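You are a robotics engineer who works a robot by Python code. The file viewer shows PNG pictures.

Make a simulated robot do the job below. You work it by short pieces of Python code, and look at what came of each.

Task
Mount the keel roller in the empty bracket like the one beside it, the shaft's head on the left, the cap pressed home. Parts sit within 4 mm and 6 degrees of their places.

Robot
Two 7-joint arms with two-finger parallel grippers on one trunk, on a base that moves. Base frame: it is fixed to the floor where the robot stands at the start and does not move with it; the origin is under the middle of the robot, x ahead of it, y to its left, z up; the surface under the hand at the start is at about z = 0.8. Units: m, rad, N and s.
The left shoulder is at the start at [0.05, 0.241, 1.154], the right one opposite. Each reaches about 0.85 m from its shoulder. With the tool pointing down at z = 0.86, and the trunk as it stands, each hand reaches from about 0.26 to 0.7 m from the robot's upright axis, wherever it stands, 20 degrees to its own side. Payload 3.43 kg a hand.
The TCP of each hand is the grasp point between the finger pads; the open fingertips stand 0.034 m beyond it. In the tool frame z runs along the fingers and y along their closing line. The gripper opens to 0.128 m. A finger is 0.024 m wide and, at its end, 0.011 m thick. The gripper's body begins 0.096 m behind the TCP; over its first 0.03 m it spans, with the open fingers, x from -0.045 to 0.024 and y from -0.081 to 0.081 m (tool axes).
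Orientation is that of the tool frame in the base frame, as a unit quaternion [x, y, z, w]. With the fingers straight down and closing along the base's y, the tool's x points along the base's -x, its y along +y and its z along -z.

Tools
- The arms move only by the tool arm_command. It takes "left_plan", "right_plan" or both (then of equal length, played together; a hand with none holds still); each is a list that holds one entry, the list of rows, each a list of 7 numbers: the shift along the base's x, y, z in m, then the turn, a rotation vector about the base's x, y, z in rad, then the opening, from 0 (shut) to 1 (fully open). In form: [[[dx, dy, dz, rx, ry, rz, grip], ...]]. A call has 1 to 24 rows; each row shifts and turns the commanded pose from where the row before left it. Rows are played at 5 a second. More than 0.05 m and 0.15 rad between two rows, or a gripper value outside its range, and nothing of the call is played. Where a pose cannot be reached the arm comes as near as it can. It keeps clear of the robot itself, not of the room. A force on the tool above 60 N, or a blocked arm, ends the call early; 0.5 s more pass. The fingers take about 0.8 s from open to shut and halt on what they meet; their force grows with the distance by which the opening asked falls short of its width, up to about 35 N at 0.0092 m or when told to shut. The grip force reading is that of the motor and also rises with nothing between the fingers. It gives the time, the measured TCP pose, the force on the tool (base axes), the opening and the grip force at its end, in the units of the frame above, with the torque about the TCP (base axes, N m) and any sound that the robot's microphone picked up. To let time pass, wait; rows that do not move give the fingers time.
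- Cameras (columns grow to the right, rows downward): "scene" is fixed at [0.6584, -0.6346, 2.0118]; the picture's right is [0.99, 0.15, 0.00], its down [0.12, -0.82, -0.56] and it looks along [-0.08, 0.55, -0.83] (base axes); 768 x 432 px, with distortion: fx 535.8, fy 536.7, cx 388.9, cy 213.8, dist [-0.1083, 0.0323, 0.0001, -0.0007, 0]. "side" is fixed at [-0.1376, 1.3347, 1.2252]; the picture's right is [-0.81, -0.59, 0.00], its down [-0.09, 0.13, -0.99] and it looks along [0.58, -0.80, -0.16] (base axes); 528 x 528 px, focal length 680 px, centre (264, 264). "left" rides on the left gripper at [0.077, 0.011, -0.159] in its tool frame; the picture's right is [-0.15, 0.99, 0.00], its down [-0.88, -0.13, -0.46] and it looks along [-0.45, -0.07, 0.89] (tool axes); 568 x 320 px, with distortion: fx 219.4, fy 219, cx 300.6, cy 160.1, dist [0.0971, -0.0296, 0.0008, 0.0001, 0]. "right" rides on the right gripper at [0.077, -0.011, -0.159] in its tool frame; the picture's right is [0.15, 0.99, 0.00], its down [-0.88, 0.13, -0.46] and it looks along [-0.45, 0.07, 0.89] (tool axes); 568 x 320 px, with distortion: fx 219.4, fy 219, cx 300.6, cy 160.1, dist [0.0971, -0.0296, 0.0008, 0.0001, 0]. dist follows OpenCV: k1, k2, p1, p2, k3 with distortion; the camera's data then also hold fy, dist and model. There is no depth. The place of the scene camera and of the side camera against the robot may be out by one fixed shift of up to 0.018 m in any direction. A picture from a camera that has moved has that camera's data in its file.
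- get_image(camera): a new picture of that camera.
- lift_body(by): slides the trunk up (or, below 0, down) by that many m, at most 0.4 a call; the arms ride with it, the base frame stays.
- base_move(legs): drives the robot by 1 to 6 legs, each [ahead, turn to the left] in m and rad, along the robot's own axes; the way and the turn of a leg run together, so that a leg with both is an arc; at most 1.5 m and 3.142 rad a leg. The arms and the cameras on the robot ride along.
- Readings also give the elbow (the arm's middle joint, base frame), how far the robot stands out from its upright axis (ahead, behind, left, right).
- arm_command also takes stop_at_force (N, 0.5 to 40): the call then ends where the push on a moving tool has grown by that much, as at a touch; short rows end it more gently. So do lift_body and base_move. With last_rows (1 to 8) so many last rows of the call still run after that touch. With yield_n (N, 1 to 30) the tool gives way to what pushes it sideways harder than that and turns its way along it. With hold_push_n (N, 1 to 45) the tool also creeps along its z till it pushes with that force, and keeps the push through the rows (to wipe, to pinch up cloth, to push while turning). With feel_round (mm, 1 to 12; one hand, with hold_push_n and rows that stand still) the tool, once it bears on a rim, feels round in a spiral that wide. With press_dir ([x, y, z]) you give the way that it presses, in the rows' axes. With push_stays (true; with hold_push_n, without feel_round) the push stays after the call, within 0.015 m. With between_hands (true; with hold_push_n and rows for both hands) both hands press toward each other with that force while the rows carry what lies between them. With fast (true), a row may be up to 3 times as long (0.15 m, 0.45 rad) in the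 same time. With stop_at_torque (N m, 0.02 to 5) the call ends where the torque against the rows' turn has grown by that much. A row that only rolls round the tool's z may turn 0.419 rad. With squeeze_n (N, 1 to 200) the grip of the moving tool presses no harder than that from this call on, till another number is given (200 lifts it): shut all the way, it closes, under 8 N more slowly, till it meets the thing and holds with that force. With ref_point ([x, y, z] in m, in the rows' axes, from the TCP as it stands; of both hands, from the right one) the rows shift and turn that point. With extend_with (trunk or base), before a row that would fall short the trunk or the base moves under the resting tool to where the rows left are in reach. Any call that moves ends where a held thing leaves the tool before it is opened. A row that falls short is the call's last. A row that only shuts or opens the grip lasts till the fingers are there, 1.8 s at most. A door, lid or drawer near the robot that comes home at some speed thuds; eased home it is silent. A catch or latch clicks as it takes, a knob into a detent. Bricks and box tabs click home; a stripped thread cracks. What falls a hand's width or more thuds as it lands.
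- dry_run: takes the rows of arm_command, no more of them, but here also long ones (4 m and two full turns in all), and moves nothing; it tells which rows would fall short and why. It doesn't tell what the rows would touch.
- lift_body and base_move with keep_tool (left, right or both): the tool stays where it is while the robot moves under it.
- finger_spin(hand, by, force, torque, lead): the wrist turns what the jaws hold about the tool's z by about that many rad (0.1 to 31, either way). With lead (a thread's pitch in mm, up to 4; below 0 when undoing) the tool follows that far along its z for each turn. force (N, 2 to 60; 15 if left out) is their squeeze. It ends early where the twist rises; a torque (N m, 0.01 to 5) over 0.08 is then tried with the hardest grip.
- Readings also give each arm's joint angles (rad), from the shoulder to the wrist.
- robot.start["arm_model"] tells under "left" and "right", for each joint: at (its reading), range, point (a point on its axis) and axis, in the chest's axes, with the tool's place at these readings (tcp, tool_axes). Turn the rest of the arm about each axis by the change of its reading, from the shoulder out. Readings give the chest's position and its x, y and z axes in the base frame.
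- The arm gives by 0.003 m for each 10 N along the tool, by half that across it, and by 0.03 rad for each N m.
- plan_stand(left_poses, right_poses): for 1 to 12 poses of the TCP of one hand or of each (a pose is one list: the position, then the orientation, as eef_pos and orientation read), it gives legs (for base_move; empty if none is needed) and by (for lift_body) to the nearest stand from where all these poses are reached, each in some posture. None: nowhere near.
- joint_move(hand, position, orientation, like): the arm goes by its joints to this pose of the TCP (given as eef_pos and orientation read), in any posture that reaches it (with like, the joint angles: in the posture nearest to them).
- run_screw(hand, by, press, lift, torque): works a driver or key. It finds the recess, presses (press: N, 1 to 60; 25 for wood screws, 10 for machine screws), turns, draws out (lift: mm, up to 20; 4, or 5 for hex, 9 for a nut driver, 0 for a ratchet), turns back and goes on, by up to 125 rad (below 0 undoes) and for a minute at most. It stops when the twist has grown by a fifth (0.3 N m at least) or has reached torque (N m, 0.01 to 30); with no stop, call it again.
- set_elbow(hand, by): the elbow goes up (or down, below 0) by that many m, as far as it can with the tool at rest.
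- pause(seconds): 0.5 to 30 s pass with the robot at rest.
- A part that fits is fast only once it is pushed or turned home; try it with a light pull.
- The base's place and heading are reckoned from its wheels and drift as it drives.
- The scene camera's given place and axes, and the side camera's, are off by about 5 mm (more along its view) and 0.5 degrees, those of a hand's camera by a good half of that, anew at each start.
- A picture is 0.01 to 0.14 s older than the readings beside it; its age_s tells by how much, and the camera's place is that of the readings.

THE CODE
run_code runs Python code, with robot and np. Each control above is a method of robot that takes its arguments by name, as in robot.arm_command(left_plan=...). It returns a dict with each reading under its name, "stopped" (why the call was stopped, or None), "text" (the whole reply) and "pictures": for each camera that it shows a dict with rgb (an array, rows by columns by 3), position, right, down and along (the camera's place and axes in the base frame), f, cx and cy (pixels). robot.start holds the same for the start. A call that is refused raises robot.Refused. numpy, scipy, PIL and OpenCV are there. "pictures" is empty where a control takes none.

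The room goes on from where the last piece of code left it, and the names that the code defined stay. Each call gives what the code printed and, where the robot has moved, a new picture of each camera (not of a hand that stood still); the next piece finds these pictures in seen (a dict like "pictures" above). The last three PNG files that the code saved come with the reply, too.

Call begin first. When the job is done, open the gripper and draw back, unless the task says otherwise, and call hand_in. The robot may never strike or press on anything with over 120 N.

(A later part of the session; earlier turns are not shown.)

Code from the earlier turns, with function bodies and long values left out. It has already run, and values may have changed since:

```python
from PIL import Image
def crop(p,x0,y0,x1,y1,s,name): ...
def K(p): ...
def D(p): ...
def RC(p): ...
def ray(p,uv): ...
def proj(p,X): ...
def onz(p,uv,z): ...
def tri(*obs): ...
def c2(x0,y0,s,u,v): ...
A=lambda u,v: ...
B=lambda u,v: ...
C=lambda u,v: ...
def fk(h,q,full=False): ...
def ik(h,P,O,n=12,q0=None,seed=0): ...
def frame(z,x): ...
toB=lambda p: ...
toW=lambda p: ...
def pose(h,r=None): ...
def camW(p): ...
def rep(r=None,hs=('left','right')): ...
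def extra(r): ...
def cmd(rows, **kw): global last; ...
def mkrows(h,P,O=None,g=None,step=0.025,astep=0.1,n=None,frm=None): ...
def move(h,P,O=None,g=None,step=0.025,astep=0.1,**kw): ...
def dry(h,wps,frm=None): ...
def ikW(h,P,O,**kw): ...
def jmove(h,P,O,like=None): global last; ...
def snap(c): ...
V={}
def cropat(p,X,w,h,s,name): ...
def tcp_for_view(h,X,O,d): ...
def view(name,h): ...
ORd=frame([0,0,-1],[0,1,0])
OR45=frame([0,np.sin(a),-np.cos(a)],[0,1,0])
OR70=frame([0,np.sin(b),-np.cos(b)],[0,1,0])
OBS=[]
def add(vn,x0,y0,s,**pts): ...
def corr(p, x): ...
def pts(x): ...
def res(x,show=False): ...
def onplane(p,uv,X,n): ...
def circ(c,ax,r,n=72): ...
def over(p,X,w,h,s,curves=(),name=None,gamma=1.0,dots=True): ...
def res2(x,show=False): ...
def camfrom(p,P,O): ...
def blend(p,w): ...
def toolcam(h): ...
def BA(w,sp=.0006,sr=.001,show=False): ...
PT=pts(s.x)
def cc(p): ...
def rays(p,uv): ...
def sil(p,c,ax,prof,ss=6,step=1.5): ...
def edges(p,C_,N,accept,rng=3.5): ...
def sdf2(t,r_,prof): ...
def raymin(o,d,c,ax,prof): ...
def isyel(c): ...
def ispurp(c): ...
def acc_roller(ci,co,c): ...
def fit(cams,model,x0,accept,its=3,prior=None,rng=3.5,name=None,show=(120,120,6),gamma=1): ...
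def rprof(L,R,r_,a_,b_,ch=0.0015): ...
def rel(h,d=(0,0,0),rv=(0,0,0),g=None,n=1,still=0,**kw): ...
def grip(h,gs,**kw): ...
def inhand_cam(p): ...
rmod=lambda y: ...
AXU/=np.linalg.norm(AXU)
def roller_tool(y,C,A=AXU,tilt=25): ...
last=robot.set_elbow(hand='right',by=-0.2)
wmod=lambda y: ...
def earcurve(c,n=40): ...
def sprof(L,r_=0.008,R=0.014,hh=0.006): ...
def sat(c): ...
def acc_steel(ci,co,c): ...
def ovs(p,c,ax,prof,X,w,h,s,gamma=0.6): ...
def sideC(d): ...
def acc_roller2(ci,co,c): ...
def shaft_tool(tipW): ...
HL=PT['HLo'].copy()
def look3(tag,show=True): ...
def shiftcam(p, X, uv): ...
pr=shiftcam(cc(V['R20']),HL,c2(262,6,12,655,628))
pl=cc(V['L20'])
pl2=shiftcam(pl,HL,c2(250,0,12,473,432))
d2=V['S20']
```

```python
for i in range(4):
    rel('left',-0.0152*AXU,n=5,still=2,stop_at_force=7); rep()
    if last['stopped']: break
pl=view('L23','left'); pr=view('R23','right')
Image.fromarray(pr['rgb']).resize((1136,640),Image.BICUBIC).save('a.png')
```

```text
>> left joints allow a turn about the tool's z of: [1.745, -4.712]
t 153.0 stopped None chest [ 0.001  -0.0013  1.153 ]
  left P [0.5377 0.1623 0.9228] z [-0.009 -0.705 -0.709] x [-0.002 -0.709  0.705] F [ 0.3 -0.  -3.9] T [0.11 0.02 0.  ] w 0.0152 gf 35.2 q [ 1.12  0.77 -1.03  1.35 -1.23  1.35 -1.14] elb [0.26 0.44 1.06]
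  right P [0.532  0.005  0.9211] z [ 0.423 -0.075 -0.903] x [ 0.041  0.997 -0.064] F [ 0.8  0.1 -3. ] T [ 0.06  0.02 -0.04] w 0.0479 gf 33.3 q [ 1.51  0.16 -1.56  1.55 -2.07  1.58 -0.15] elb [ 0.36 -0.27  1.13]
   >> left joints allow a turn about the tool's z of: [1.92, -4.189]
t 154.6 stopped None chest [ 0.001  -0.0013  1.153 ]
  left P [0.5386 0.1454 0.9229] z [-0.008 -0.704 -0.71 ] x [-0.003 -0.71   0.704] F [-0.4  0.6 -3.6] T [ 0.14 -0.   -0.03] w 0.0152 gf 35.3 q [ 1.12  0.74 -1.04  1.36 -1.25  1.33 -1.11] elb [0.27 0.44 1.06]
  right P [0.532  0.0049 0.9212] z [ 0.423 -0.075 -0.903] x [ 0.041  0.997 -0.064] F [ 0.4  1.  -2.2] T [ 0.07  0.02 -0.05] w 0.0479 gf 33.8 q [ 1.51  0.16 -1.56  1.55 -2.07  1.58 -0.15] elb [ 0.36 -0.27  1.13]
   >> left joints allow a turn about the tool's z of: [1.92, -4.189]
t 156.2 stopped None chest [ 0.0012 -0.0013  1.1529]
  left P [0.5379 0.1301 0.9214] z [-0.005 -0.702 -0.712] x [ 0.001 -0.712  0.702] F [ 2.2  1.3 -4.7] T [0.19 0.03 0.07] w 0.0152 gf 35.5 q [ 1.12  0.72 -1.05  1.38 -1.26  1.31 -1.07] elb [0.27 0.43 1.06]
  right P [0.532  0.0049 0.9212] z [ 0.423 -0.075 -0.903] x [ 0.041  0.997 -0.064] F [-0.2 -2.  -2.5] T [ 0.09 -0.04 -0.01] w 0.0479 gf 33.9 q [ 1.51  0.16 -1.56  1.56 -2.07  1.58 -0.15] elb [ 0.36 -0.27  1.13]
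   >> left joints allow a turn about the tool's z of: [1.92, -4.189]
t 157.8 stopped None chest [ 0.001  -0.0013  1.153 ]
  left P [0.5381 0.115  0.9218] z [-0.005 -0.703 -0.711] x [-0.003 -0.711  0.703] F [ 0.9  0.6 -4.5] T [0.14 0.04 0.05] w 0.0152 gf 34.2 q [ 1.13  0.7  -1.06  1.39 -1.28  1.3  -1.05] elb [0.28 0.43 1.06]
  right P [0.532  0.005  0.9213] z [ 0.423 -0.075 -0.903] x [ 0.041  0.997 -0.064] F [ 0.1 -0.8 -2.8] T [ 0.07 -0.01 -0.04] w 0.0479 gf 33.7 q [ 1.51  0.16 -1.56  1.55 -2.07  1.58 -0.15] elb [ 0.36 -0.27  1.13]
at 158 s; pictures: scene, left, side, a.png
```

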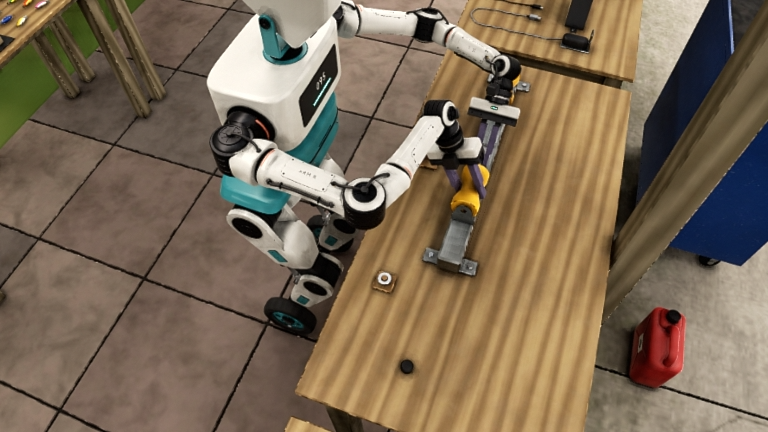

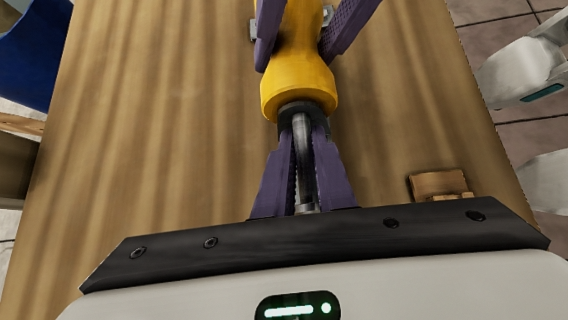

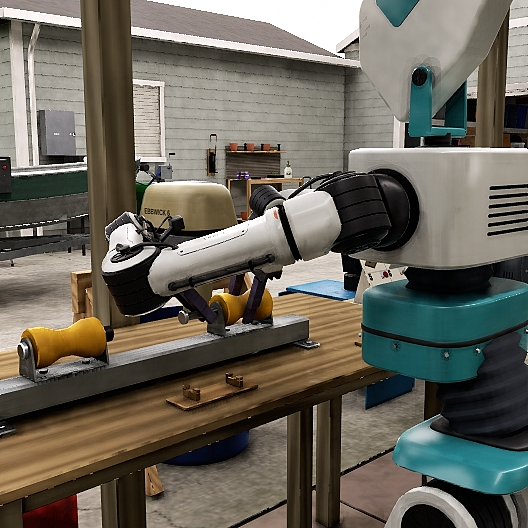

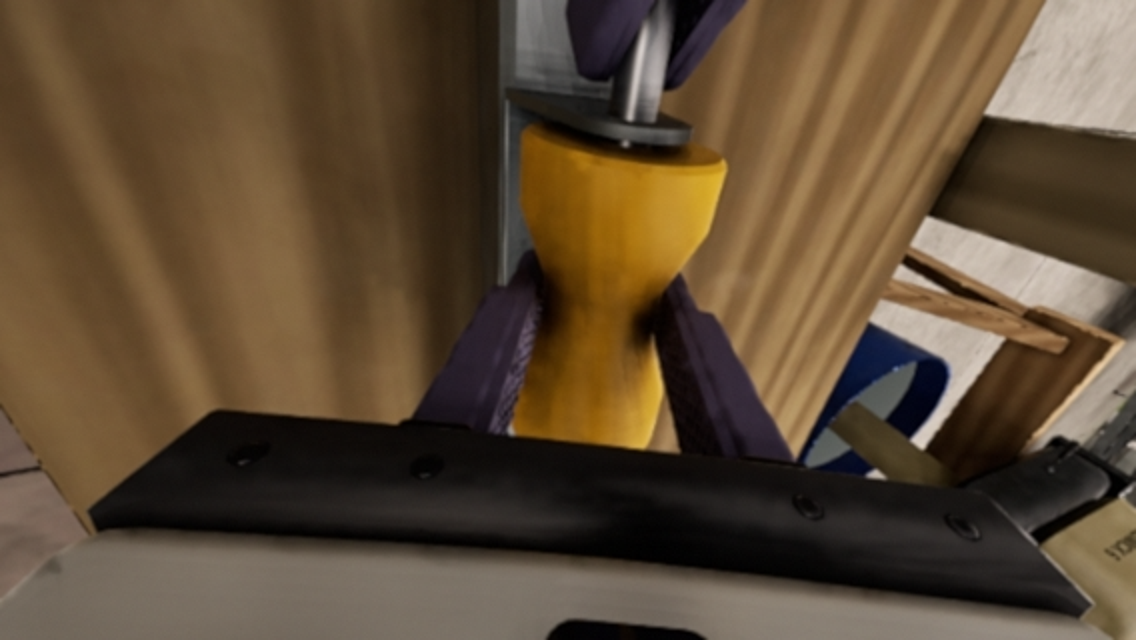

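```python
grip('left',[0.16,0.22,0.3,0.36,0.36]); rep()
rel('left',0.092*AXU+[0,0,0.0035],n=7,still=1); 
grip('left',[0.1,0,0]); rel('left',still=1); rep()
pl=view('L24','left'); d2=sideC(snap('side'))
_=over(cc(pl),HL+0.06*AXU,120,130,7,[circ(HL+0.0855*AXU,AXU,.013,30)],'a.png')
_=over(d2,HL+0.06*AXU,100,60,12,[circ(HL+0.0855*AXU,AXU,.013,30)],'b.png')
```

```text
>> left joints allow a turn about the tool's z of: [1.92, -4.189]
t 160.0 stopped None chest [ 0.0008 -0.0014  1.153 ]
  left P [0.538  0.1154 0.923 ] z [-0.003 -0.704 -0.71 ] x [-0.002 -0.71   0.704] F [0.3 0.5 0.9] T [0.01 0.01 0.02] w 0.0461 gf 0.1 q [ 1.13  0.69 -1.06  1.38 -1.28  1.3  -1.05] elb [0.28 0.42 1.05]
  right P [0.5318 0.005  0.9212] z [ 0.422 -0.076 -0.903] x [ 0.04   0.997 -0.066] F [-0.4  0.1 -3.4] T [0.01 0.01 0.01] w 0.0479 gf 33.6 q [ 1.51  0.16 -1.56  1.55 -2.07  1.58 -0.15] elb [ 0.36 -0.27  1.13]
   >> left joints allow a turn about the tool's z of: [1.745, -4.363]
   >> left joints allow a turn about the tool's z of: [1.745, -4.363]
   >> left joints allow a turn about the tool's z of: [1.745, -4.363]
t 163.9 stopped None chest [ 0.0008 -0.0014  1.153 ]
  left P [0.5377 0.2066 0.9267] z [-0.006 -0.704 -0.71 ] x [-0.002 -0.71   0.704] F [-0.2  0.3 -1. ] T [0.02 0.   0.03] w 0.0 gf 26.7 q [ 1.11  0.83 -1.    1.3  -1.19  1.42 -1.23] elb [0.25 0.46 1.06]
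  right P [0.5318 0.0049 0.9212] z [ 0.422 -0.076 -0.903] x [ 0.04   0.997 -0.066] F [ 0.6  0.1 -3.1] T [-0.04  0.   -0.01] w 0.0479 gf 33.7 q [ 1.51  0.16 -1.56  1.55 -2.07  1.58 -0.15] elb [ 0.36 -0.27  1.13]
crop a.png (236, 23, 7)
crop b.png (141, 285, 12)
at 164 s; pictures: scene, left, side, a.png, b.png
```

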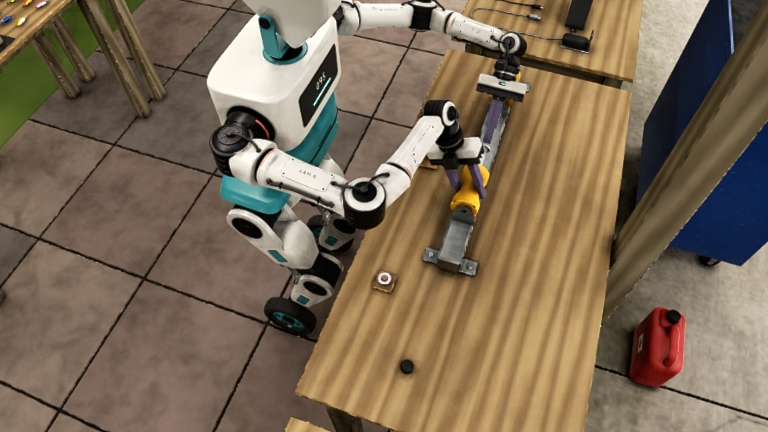

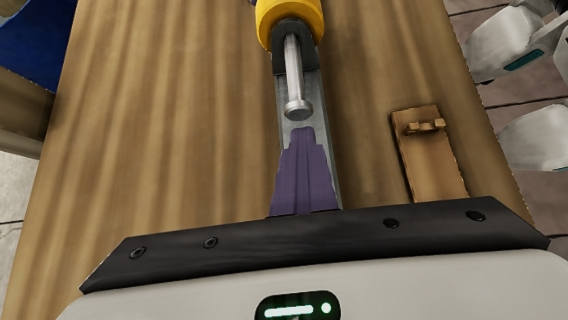

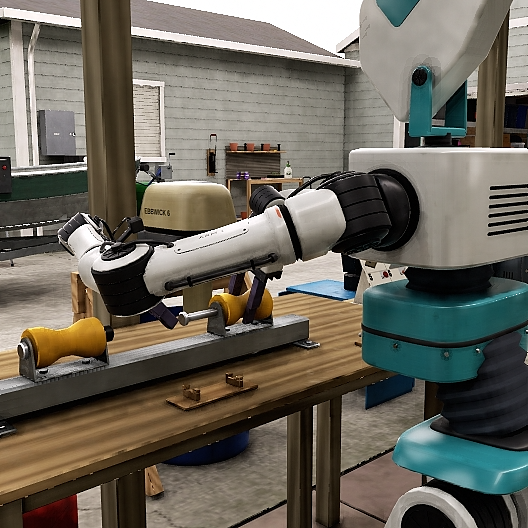

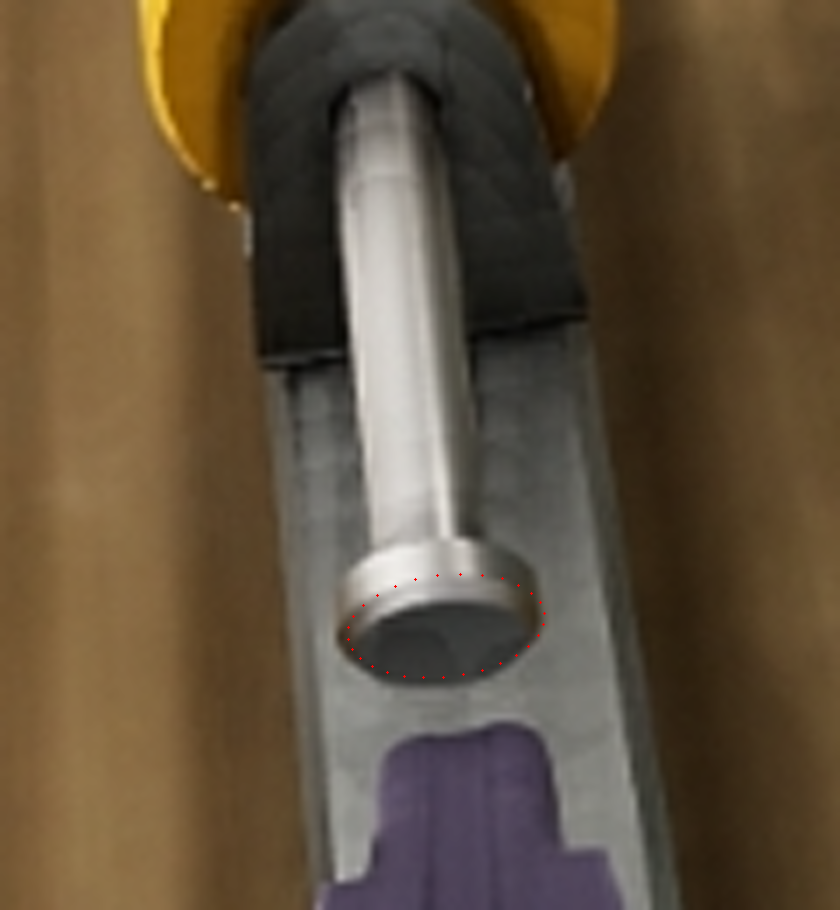

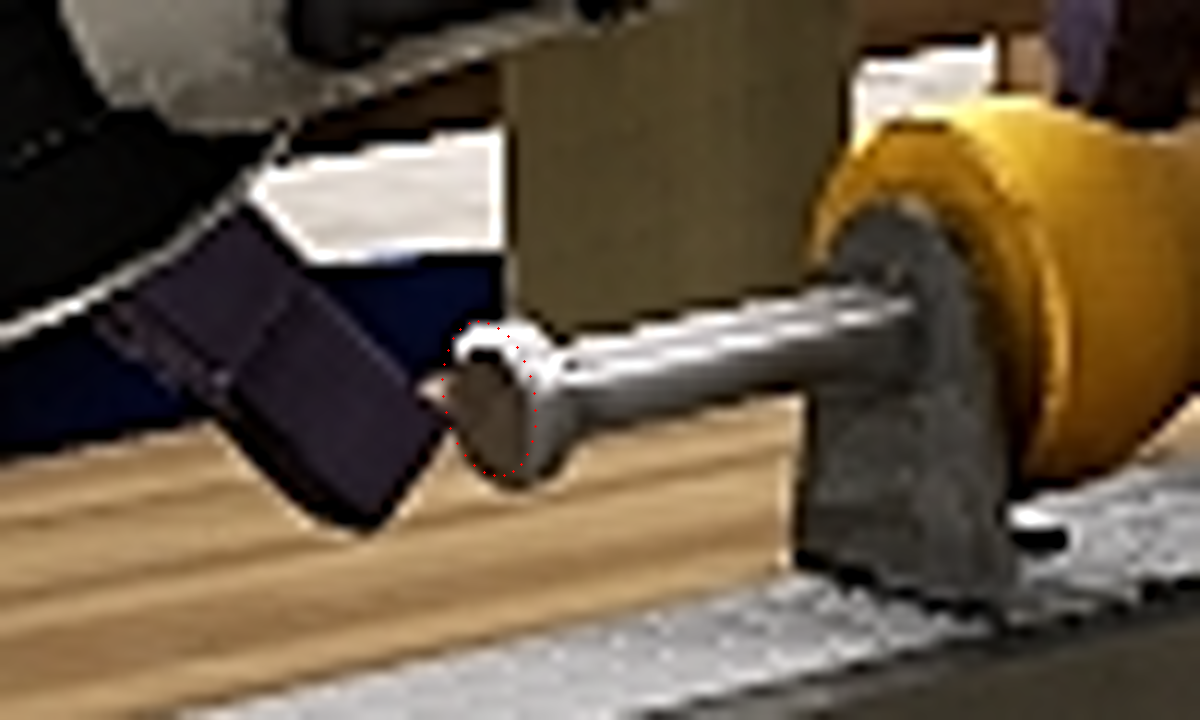

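```python
rel('left',[0.0012,-0.008,-0.001],n=2,still=1)
for d in (0.02,0.02,0.018,0.012,0.008):
    rel('left',-d*AXU,n=6,still=2,stop_at_force=8); rep()
    if last['stopped']: break
pr=view('R25','right'); s2=snap('scene')
Image.fromarray(pr['rgb']).resize((1136,640),Image.BICUBIC).save('a.png')
_=over(s2,PT['HRo'],70,70,12,[],'b.png')
```

```text
>> left joints allow a turn about the tool's z of: [1.745, -4.363]
   >> left joints allow a turn about the tool's z of: [1.745, -4.363]
t 166.6 stopped None chest [ 0.0012 -0.0002  1.1542]
  left P [0.5387 0.1797 0.9243] z [-0.005 -0.703 -0.711] x [-0.003 -0.711  0.703] F [-0.5  0.5  0.1] T [0.04 0.01 0.01] w 0.0 gf 26.4 q [ 1.12  0.8  -1.03  1.33 -1.2   1.37 -1.18] elb [0.26 0.45 1.07]
  right P [0.5318 0.005  0.921 ] z [ 0.422 -0.076 -0.903] x [ 0.04   0.997 -0.066] F [ 1.1 -0.5 -3.5] T [ 0.01  0.05 -0.02] w 0.0479 gf 33.7 q [ 1.51  0.16 -1.56  1.55 -2.07  1.57 -0.15] elb [ 0.36 -0.27  1.14]
   >> left joints allow a turn about the tool's z of: [1.92, -4.712]
t 168.4 stopped None chest [ 0.0013 -0.0002  1.1542]
  left P [0.5392 0.1602 0.925 ] z [-0.005 -0.703 -0.711] x [-0.003 -0.711  0.703] F [-0.4  0.3  0.1] T [ 0.04 -0.04 -0.02] w 0.0 gf 26.3 q [ 1.13  0.77 -1.04  1.35 -1.22  1.35 -1.14] elb [0.27 0.44 1.06]
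  right P [0.5319 0.005  0.9209] z [ 0.423 -0.075 -0.903] x [ 0.041  0.997 -0.064] F [-0.2 -0.6 -4. ] T [-0.01  0.03  0.03] w 0.0479 gf 33.4 q [ 1.51  0.16 -1.56  1.55 -2.07  1.57 -0.15] elb [ 0.36 -0.27  1.14]
   >> left joints allow a turn about the tool's z of: [1.92, -4.189]
t 170.2 stopped None chest [ 0.0012 -0.0002  1.1542]
  left P [0.5383 0.1406 0.927 ] z [-0.005 -0.703 -0.711] x [-0.003 -0.711  0.703] F [-0.2  1.  -0.2] T [ 0.02 -0.06  0.04] w 0.0 gf 26.8 q [ 1.13  0.74 -1.05  1.36 -1.24  1.32 -1.1 ] elb [0.27 0.44 1.06]
  right P [0.5318 0.0049 0.9208] z [ 0.423 -0.075 -0.903] x [ 0.041  0.997 -0.064] F [ 0.  -0.7 -3.5] T [0.06 0.01 0.01] w 0.0479 gf 33.7 q [ 1.51  0.16 -1.56  1.55 -2.07  1.57 -0.15] elb [ 0.36 -0.27  1.14]
   >> left joints allow a turn about the tool's z of: [1.92, -4.189]
t 172.0 stopped None chest [ 0.0013 -0.0003  1.1542]
  left P [0.5401 0.1298 0.9256] z [-0.006 -0.702 -0.712] x [-0.002 -0.712  0.702] F [0.3 0.6 0.4] T [ 0.02 -0.02 -0.03] w 0.0 gf 26.6 q [ 1.13  0.72 -1.06  1.37 -1.25  1.31 -1.08] elb [0.27 0.43 1.06]
  right P [0.532  0.0049 0.921 ] z [ 0.423 -0.074 -0.903] x [ 0.038  0.997 -0.064] F [ 1.  -0.4 -3.6] T [ 0.01 -0.02  0.01] w 0.0479 gf 33.5 q [ 1.51  0.16 -1.56  1.55 -2.08  1.57 -0.15] elb [ 0.36 -0.27  1.14]
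   >> left joints allow a turn about the tool's z of: [1.92, -4.189]
t 173.8 stopped None chest [ 0.0013 -0.0002  1.1542]
  left P [0.5383 0.1225 0.9248] z [-0.005 -0.703 -0.711] x [-0.003 -0.711  0.703] F [-0.3  1.2 -0.2] T [0.   0.03 0.01] w 0.0 gf 26.1 q [ 1.14  0.71 -1.06  1.38 -1.26  1.3  -1.07] elb [0.28 0.43 1.06]
  right P [0.532  0.0049 0.9209] z [ 0.423 -0.074 -0.903] x [ 0.038  0.997 -0.064] F [ 1.3 -0.5 -4.2] T [0.02 0.01 0.03] w 0.0479 gf 33.7 q [ 1.51  0.16 -1.56  1.55 -2.08  1.57 -0.15] elb [ 0.36 -0.27  1.14]
crop b.png (427, 176, 12)
at 174 s; pictures: scene, left, side, a.png, b.png
```

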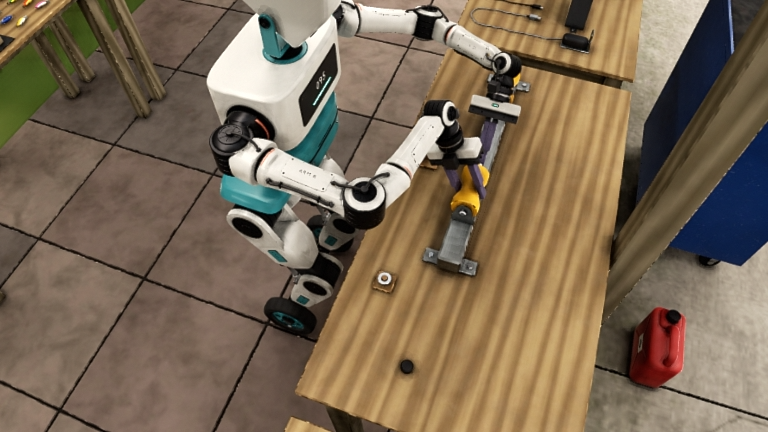

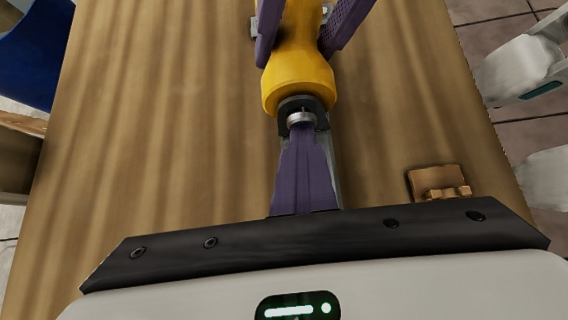

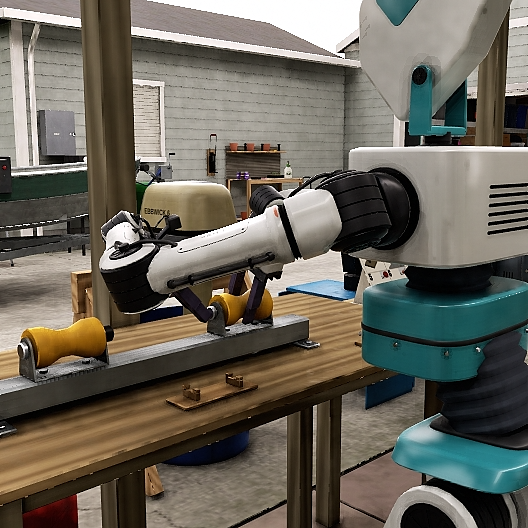

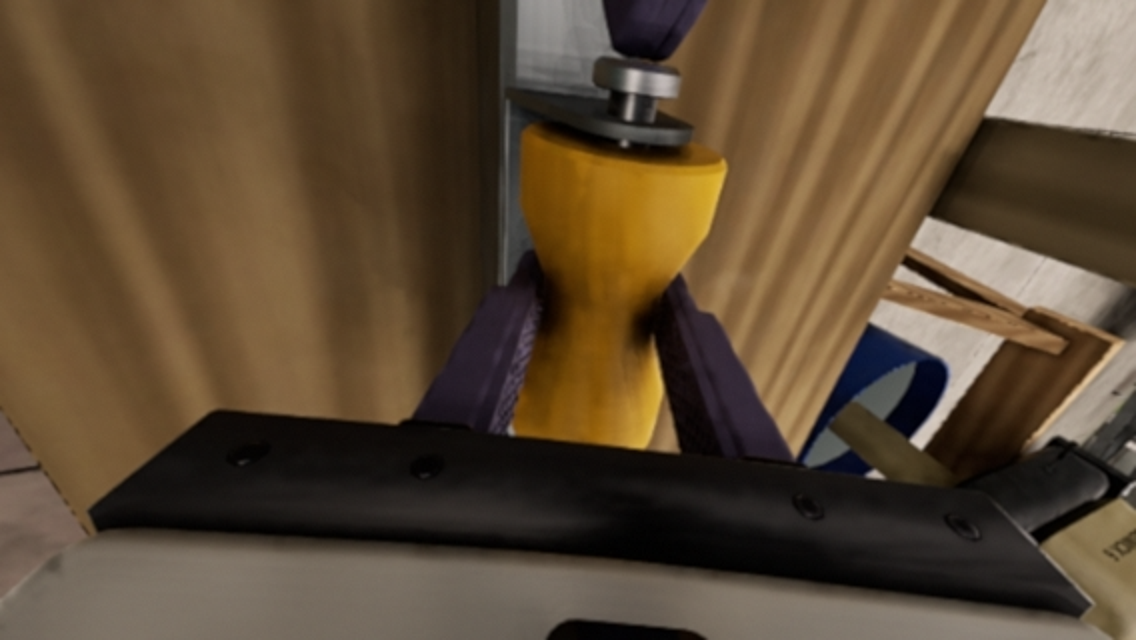

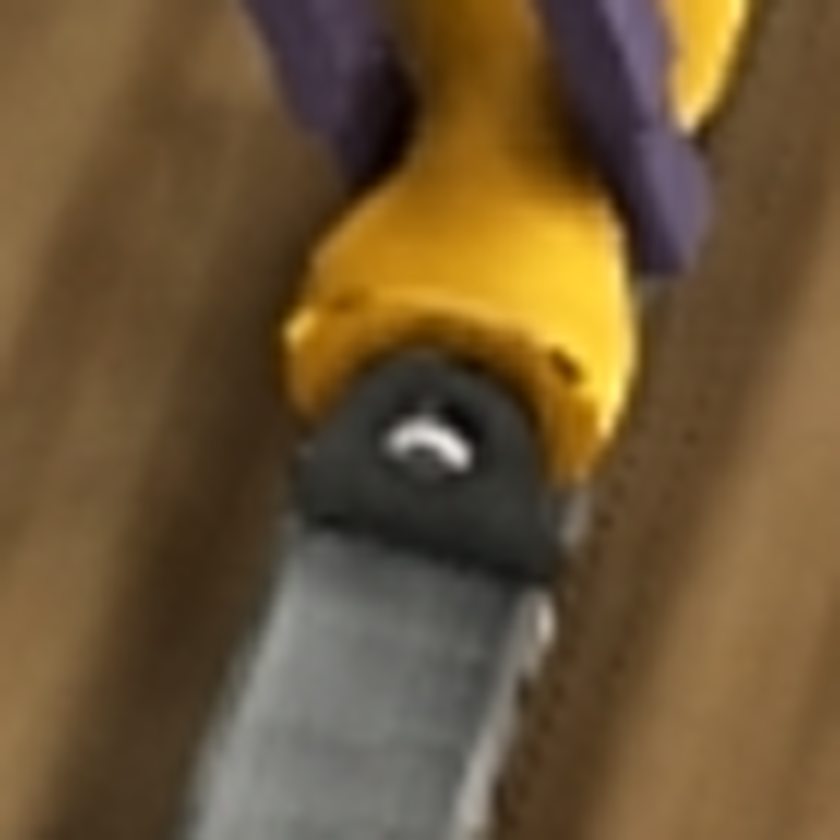

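```python
rel('left',-0.013*AXU,n=12,still=2,stop_at_force=5); rep()
last=robot.pause(seconds=0.6); extra(last); rep()
pr=view('R26','right')
crop(pr,240,0,400,110,7,'a.png')
```

```text
>> left joints allow a turn about the tool's z of: [1.92, -4.189]
   >> stopped in row 10 (left hand): the force on the tool changed by as much as was asked; the commanded pose now lies on the row's line, as far along as the tool got
t 176.2 stopped stopped in row 10 (left hand): the force on the tool changed by as much as was asked; the commanded pose now lies on the row's line, as far along as the tool got chest [ 0.0012 -0.0001  1.1542]
  left P [0.5395 0.1151 0.9249] z [-0.005 -0.703 -0.711] x [-0.003 -0.711  0.703] F [-0.7  0.9 -0.7] T [ 0.03 -0.01 -0.04] w 0.0 gf 26.3 q [ 1.14  0.7  -1.07  1.38 -1.27  1.29 -1.05] elb [0.28 0.43 1.06]
  right P [0.5319 0.0053 0.921 ] z [ 0.423 -0.074 -0.903] x [ 0.038  0.997 -0.064] F [ 0.2  0.9 -3.9] T [0.04 0.01 0.03] w 0.0479 gf 33.5 q [ 1.51  0.16 -1.56  1.55 -2.08  1.57 -0.15] elb [ 0.36 -0.27  1.14]
t 176.8 stopped None chest [ 0.0012 -0.0001  1.1542]
  left P [0.539  0.1151 0.9254] z [-0.005 -0.703 -0.711] x [-0.003 -0.711  0.703] F [ 1.1  1.2 -0.7] T [ 0.06 -0.01  0.04] w 0.0 gf 26.2 q [ 1.14  0.7  -1.07  1.39 -1.27  1.29 -1.05] elb [0.28 0.43 1.06]
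  right P [0.532  0.005  0.9209] z [ 0.423 -0.074 -0.903] x [ 0.038  0.997 -0.064] F [ 0.6 -0.4 -4. ] T [0.03 0.04 0.04] w 0.0479 gf 33.7 q [ 1.51  0.16 -1.56  1.55 -2.07  1.57 -0.15] elb [ 0.36 -0.27  1.14]
at 177 s; pictures: scene, left, side, a.png
```

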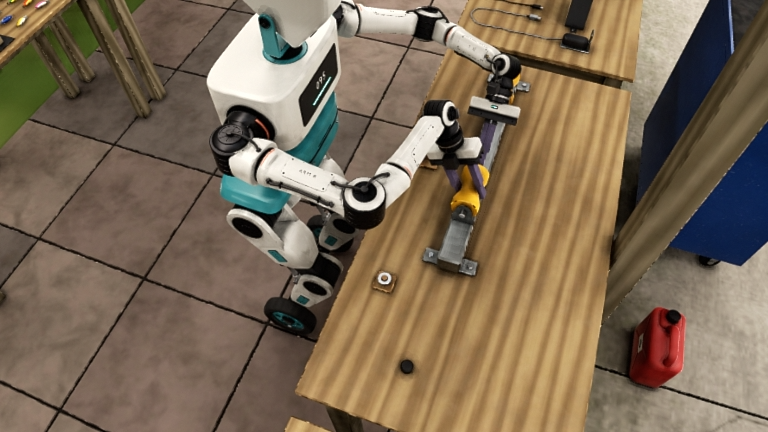

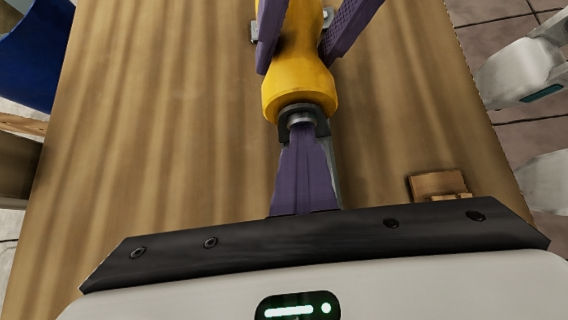

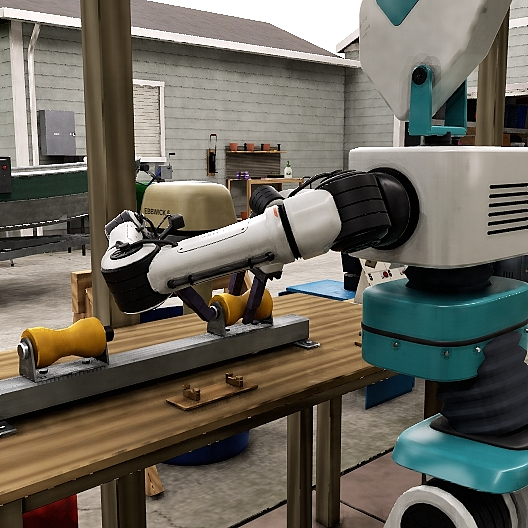

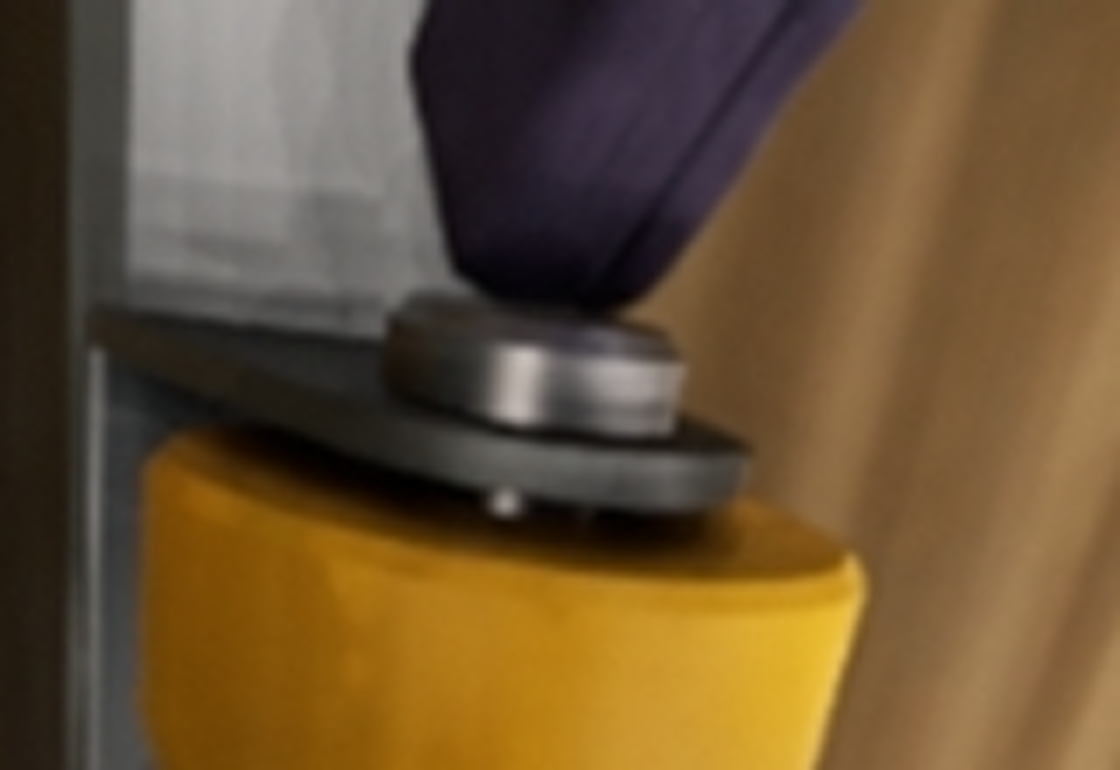

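```python
grip('right',[0.4,0.45,0.5,0.56,0.56]); rep(hs=['right'])
P,O=pose('right'); rel('right',-0.075*O[:,2],n=6); 
move('right',[0.535,-0.09,1.0],ORd)
move('right',[0.5375,-0.15,0.935],ORd); rel('right',still=1); rep()
pr=view('R27','right')
HR=PT['HRo'].copy()
_=over(cc(pr),HR,110,90,10,[circ(HR,AXU,.008,30),circ(HR-0.017*AXU,AXU,.0065,30)],'a.png')
```

```text
>> right joints allow a turn about the tool's z of: [3.665, -2.967]
t 178.6 stopped None chest [ 0.0009 -0.0001  1.1542]
  right P [0.5324 0.0058 0.9221] z [ 0.423 -0.074 -0.903] x [ 0.038  0.997 -0.064] F [-0.1 -0.9 -1.1] T [-0.01  0.01  0.01] w 0.072 gf 0.1 q [ 1.51  0.16 -1.56  1.55 -2.07  1.57 -0.15] elb [ 0.36 -0.27  1.14]
   >> right joints allow a turn about the tool's z of: [3.316, -2.967]
   >> right joints allow a turn about the tool's z of: [3.665, -2.269]
   >> right joints allow a turn about the tool's z of: [3.665, -2.269]
   >> right joints allow a turn about the tool's z of: [3.665, -2.269]
t 184.2 stopped None chest [ 0.0008 -0.0001  1.1542]
  left P [0.5382 0.1155 0.9263] z [-0.003 -0.704 -0.71 ] x [-0.002 -0.71   0.704] F [-0.   0.1  0.6] T [ 0.01 -0.01  0.01] w 0.0 gf 26.4 q [ 1.14  0.7  -1.07  1.39 -1.27  1.29 -1.05] elb [0.28 0.43 1.06]
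  right P [ 0.5392 -0.1531  0.9372] z [-0.001 -0.004 -1.   ] x [ 0.004  1.    -0.004] F [-0.6 -0.   0.2] T [-0.01 -0.03 -0.01] w 0.072 gf 0.1 q [ 1.49  0.49 -1.38  1.38 -1.67  1.71 -0.69] elb [ 0.33 -0.37  1.13]
crop a.png (259, 0, 10)
at 184 s; pictures: scene, right, side, a.png
```

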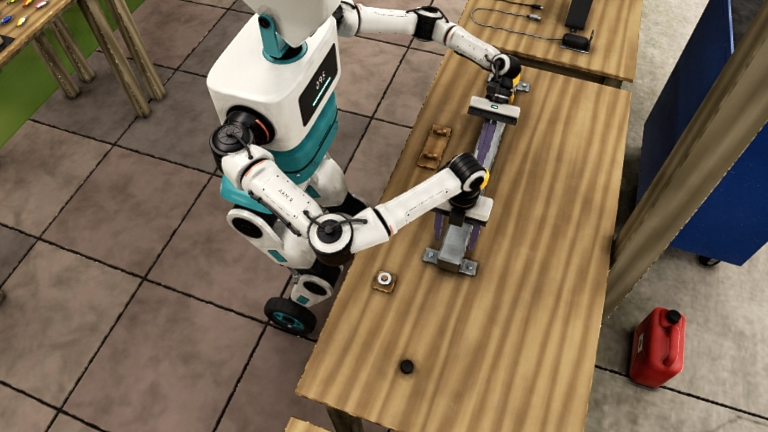

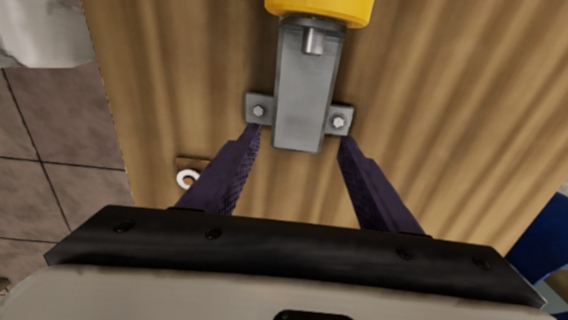

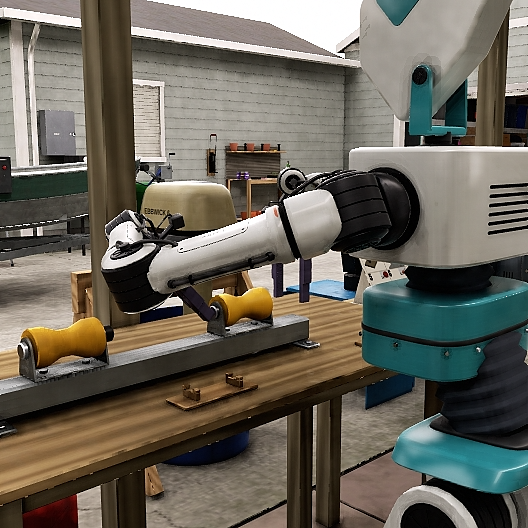

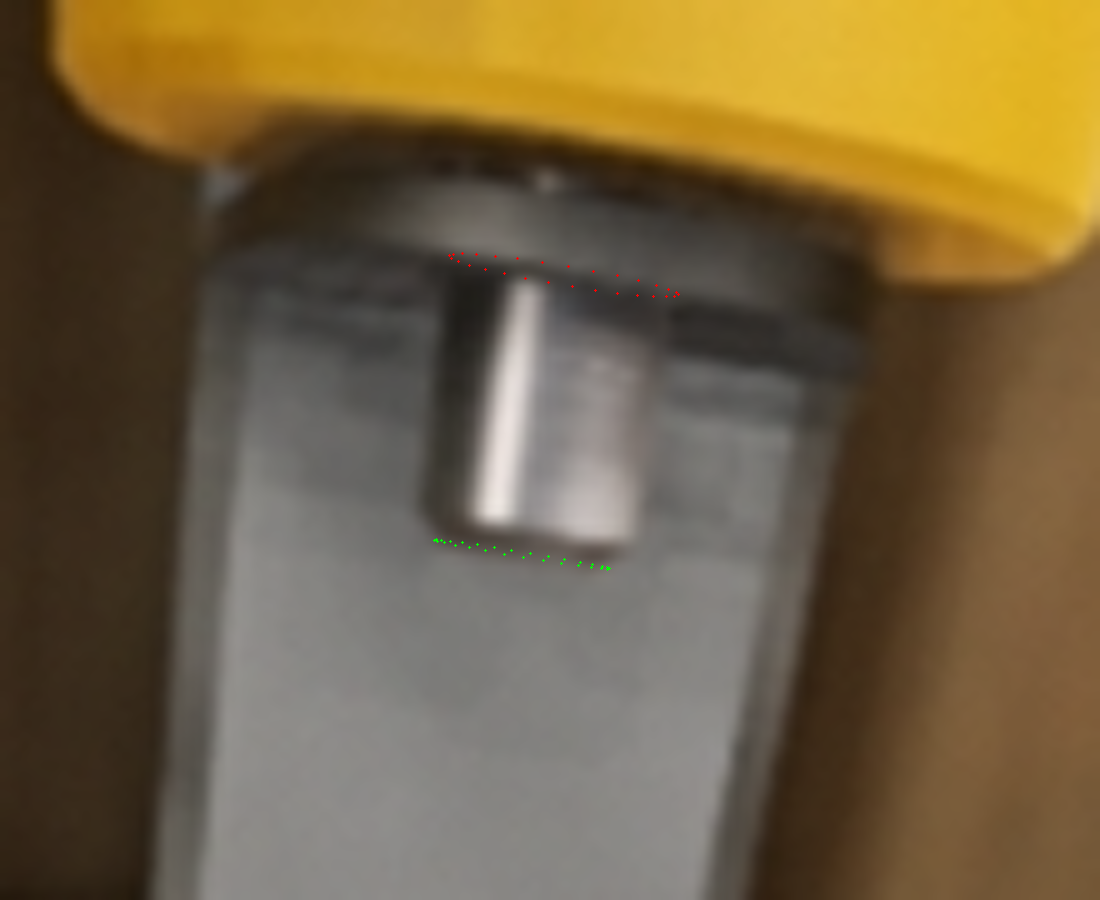

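```python
move('right',[0.44,-0.29,0.95],OR45,g=0.45)
move('right',[0.3974,-0.315,0.868],OR70,step=0.015); rel('right',still=1); rep(hs=['right'])
pr=view('R28','right'); W0=PT['W'].copy()
_=over(cc(pr),W0,70,70,14,[circ(W0,[0,0,1],.017,40),circ(W0-[0,0,.003],[0,0,1],.017,40),circ(W0,[0,0,1],.00875,24)],'a.png')
move('right',[0.3974,-0.29,0.90],OR45)
move('right',[0.3974,-0.264,0.875],ORd,step=0.015); rel('right',still=1); rep(hs=['right'])
pr=view('R29','right')
_=over(cc(pr),W0,90,70,12,[circ(W0,[0,0,1],.017,40),circ(W0-[0,0,.003],[0,0,1],.017,40),circ(W0,[0,0,1],.00875,24)],'b.png')
```

```text
>> right joints allow a turn about the tool's z of: [4.363, -1.745]
   >> right joints allow a turn about the tool's z of: [5.061, -1.047]
   >> right joints allow a turn about the tool's z of: [5.061, -1.047]
t 188.8 stopped None chest [ 0.0008 -0.0001  1.1542]
  right P [ 0.3994 -0.3134  0.8669] z [ 0.001  0.94  -0.341] x [0.003 0.341 0.94 ] F [-0.9  0.4 -0.5] T [ 0.01 -0.01 -0.03] w 0.0579 gf 0.0 q [ 0.65  1.27 -1.06  1.35 -0.47  1.38 -1.95] elb [ 0.13 -0.53  1.07]
crop a.png (259, 117, 14)
   >> right joints allow a turn about the tool's z of: [4.363, -1.571]
   >> right joints allow a turn about the tool's z of: [3.665, -2.269]
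   >> right joints allow a turn about the tool's z of: [3.665, -2.269]
t 192.9 stopped None chest [0.001  0.0002 1.1498]
  right P [ 0.3993 -0.2639  0.8738] z [-0.     0.003 -1.   ] x [0.001 1.    0.003] F [-0.2  0.3  0.7] T [-0.02 -0.04 -0.01] w 0.0579 gf 0.0 q [ 1.18  1.05 -1.24  2.05 -1.75  1.64 -0.6 ] elb [ 0.21 -0.5   1.09]
crop b.png (253, 98, 12)
at 193 s; pictures: scene, right, side, a.png, b.png
```

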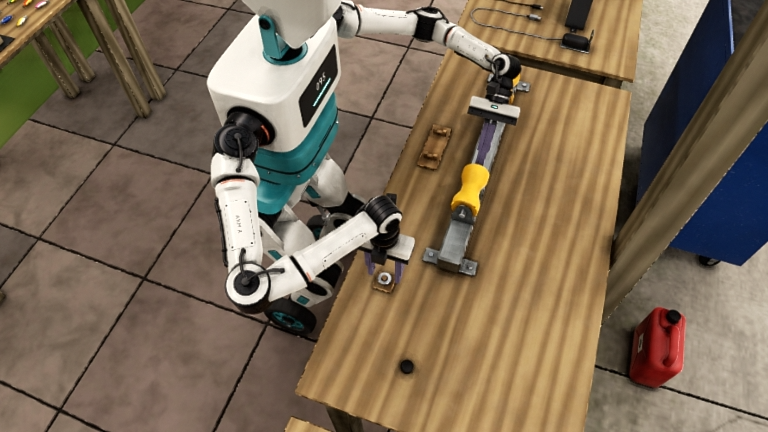

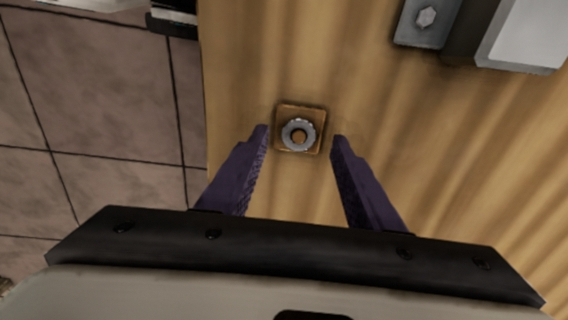

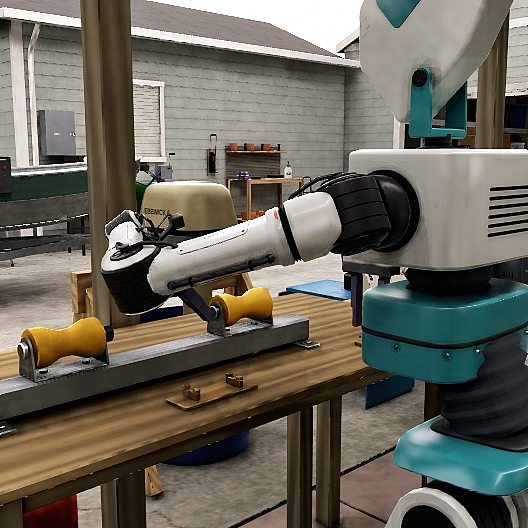

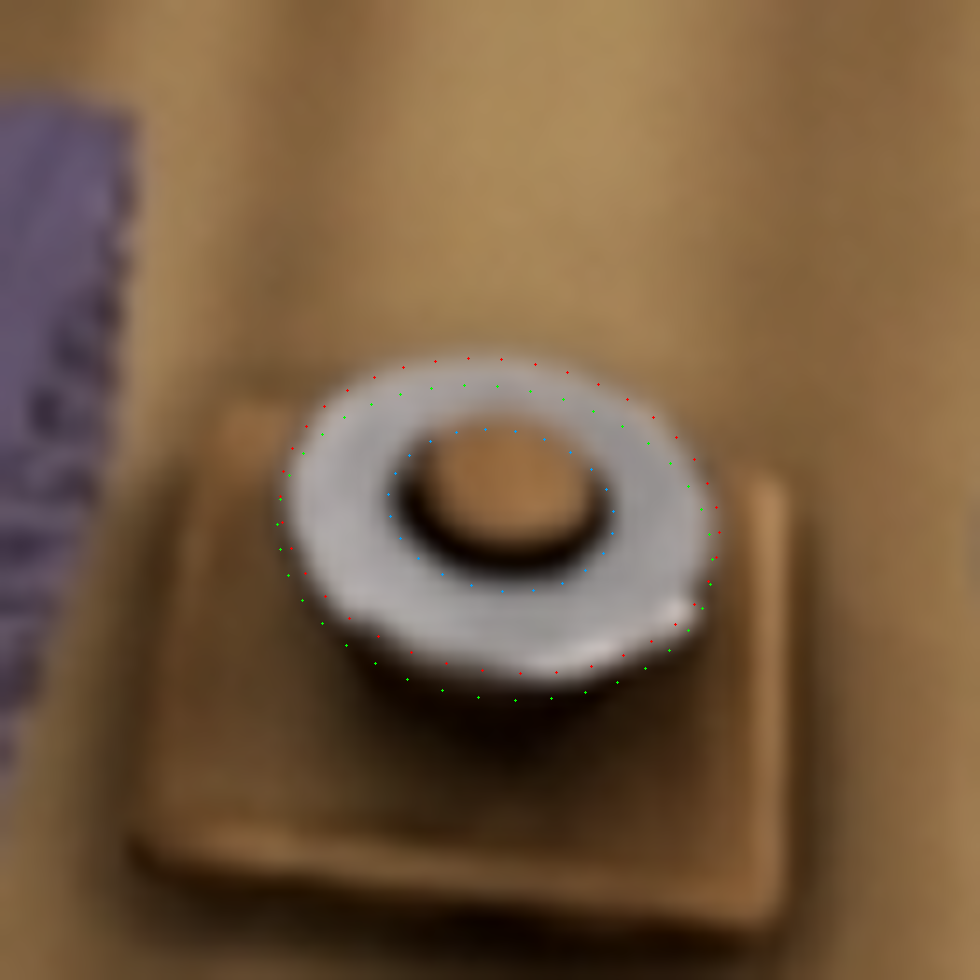

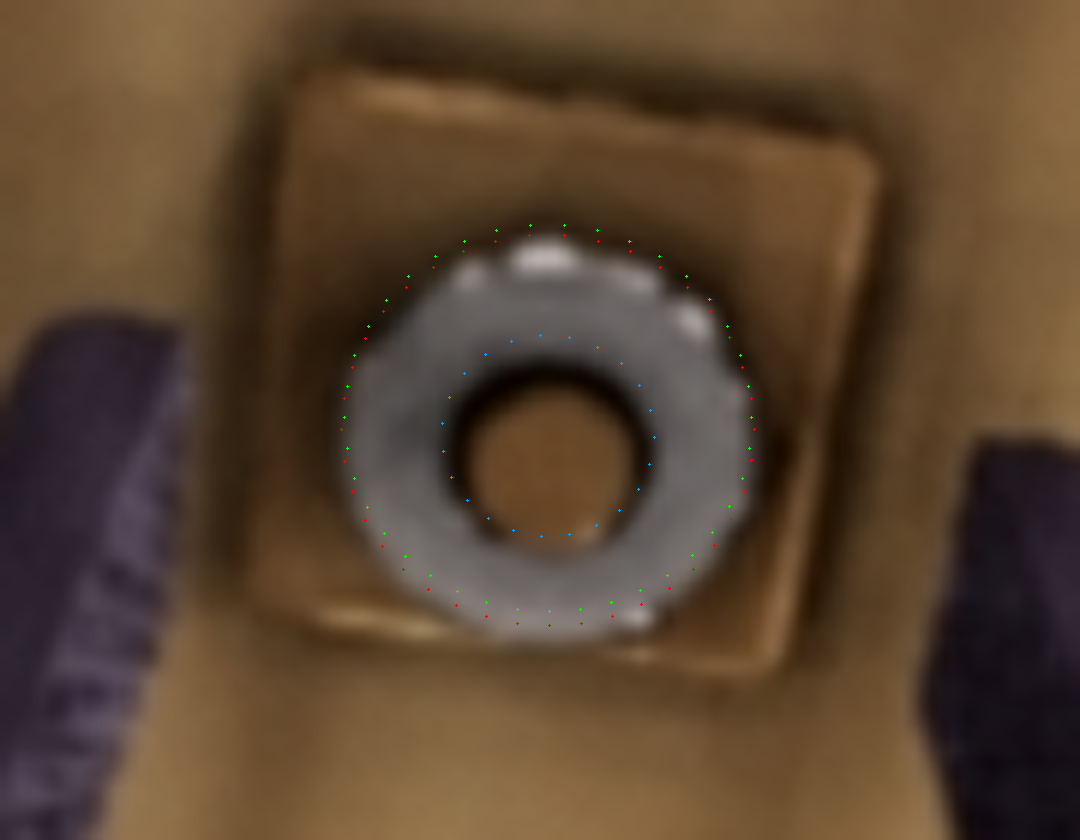

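```python
ob=[(cc(V[vn]),uv) for vn,k,uv in OBS if k=='W']+[(cc(V['R28']),c2(259,117,14,503,503)),(cc(V['R29']),c2(253,98,12,551,452))]
W1,e=tri(*ob); print(W1,e, tri(*ob[-2:]))
q=cc(V['R29']); Wl=onz(q,c2(253,98,12,551,452),W1[2]); print('local',Wl,'tcp',q['P'])
tgt=np.array([Wl[0],Wl[1],W1[2]-0.003-0.0045+0.034]); d=tgt-q['P']; print(d)
rel('right',d,n=8,still=2,stop_at_force=3); rep(hs=['right'])
pr=view('R30','right'); q=cc(pr); print(q['P'],tgt)
Wt=np.array([0,0,0.034-0.0075])
_=over(inhand_cam(pr),Wt,100,70,12,[circ(Wt,[0,0,1],.017,40),circ(Wt,[0,0,1],.00875,24)],'a.png',gamma=0.7)
```

```text
[ 0.3976 -0.2646  0.8237] [0.0003, 0.0009, 0.0002, 0.0002, 0.0007] (array([ 0.3977, -0.2651,  0.824 ]), [0.0002, 0.0002])
local [ 0.3979 -0.2653  0.8237] tcp [ 0.3993 -0.2647  0.8741]
[-0.0013 -0.0006 -0.0239]
   >> right joints allow a turn about the tool's z of: [3.665, -2.269]
t 195.1 stopped None chest [0.001  0.0002 1.1498]
  right P [ 0.3956 -0.2633  0.849 ] z [-0.002  0.004 -1.   ] x [0.001 1.    0.004] F [-0.1 -0.   0.1] T [-0.02  0.02  0.  ] w 0.0579 gf 0.1 q [ 1.13  1.05 -1.27  2.05 -1.8   1.59 -0.6 ] elb [ 0.21 -0.5   1.09]
[ 0.3963 -0.2638  0.849 ] [ 0.3979 -0.2653  0.8502]
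crop a.png (249, 109, 12)
at 195 s; pictures: scene, right, side, a.png
```

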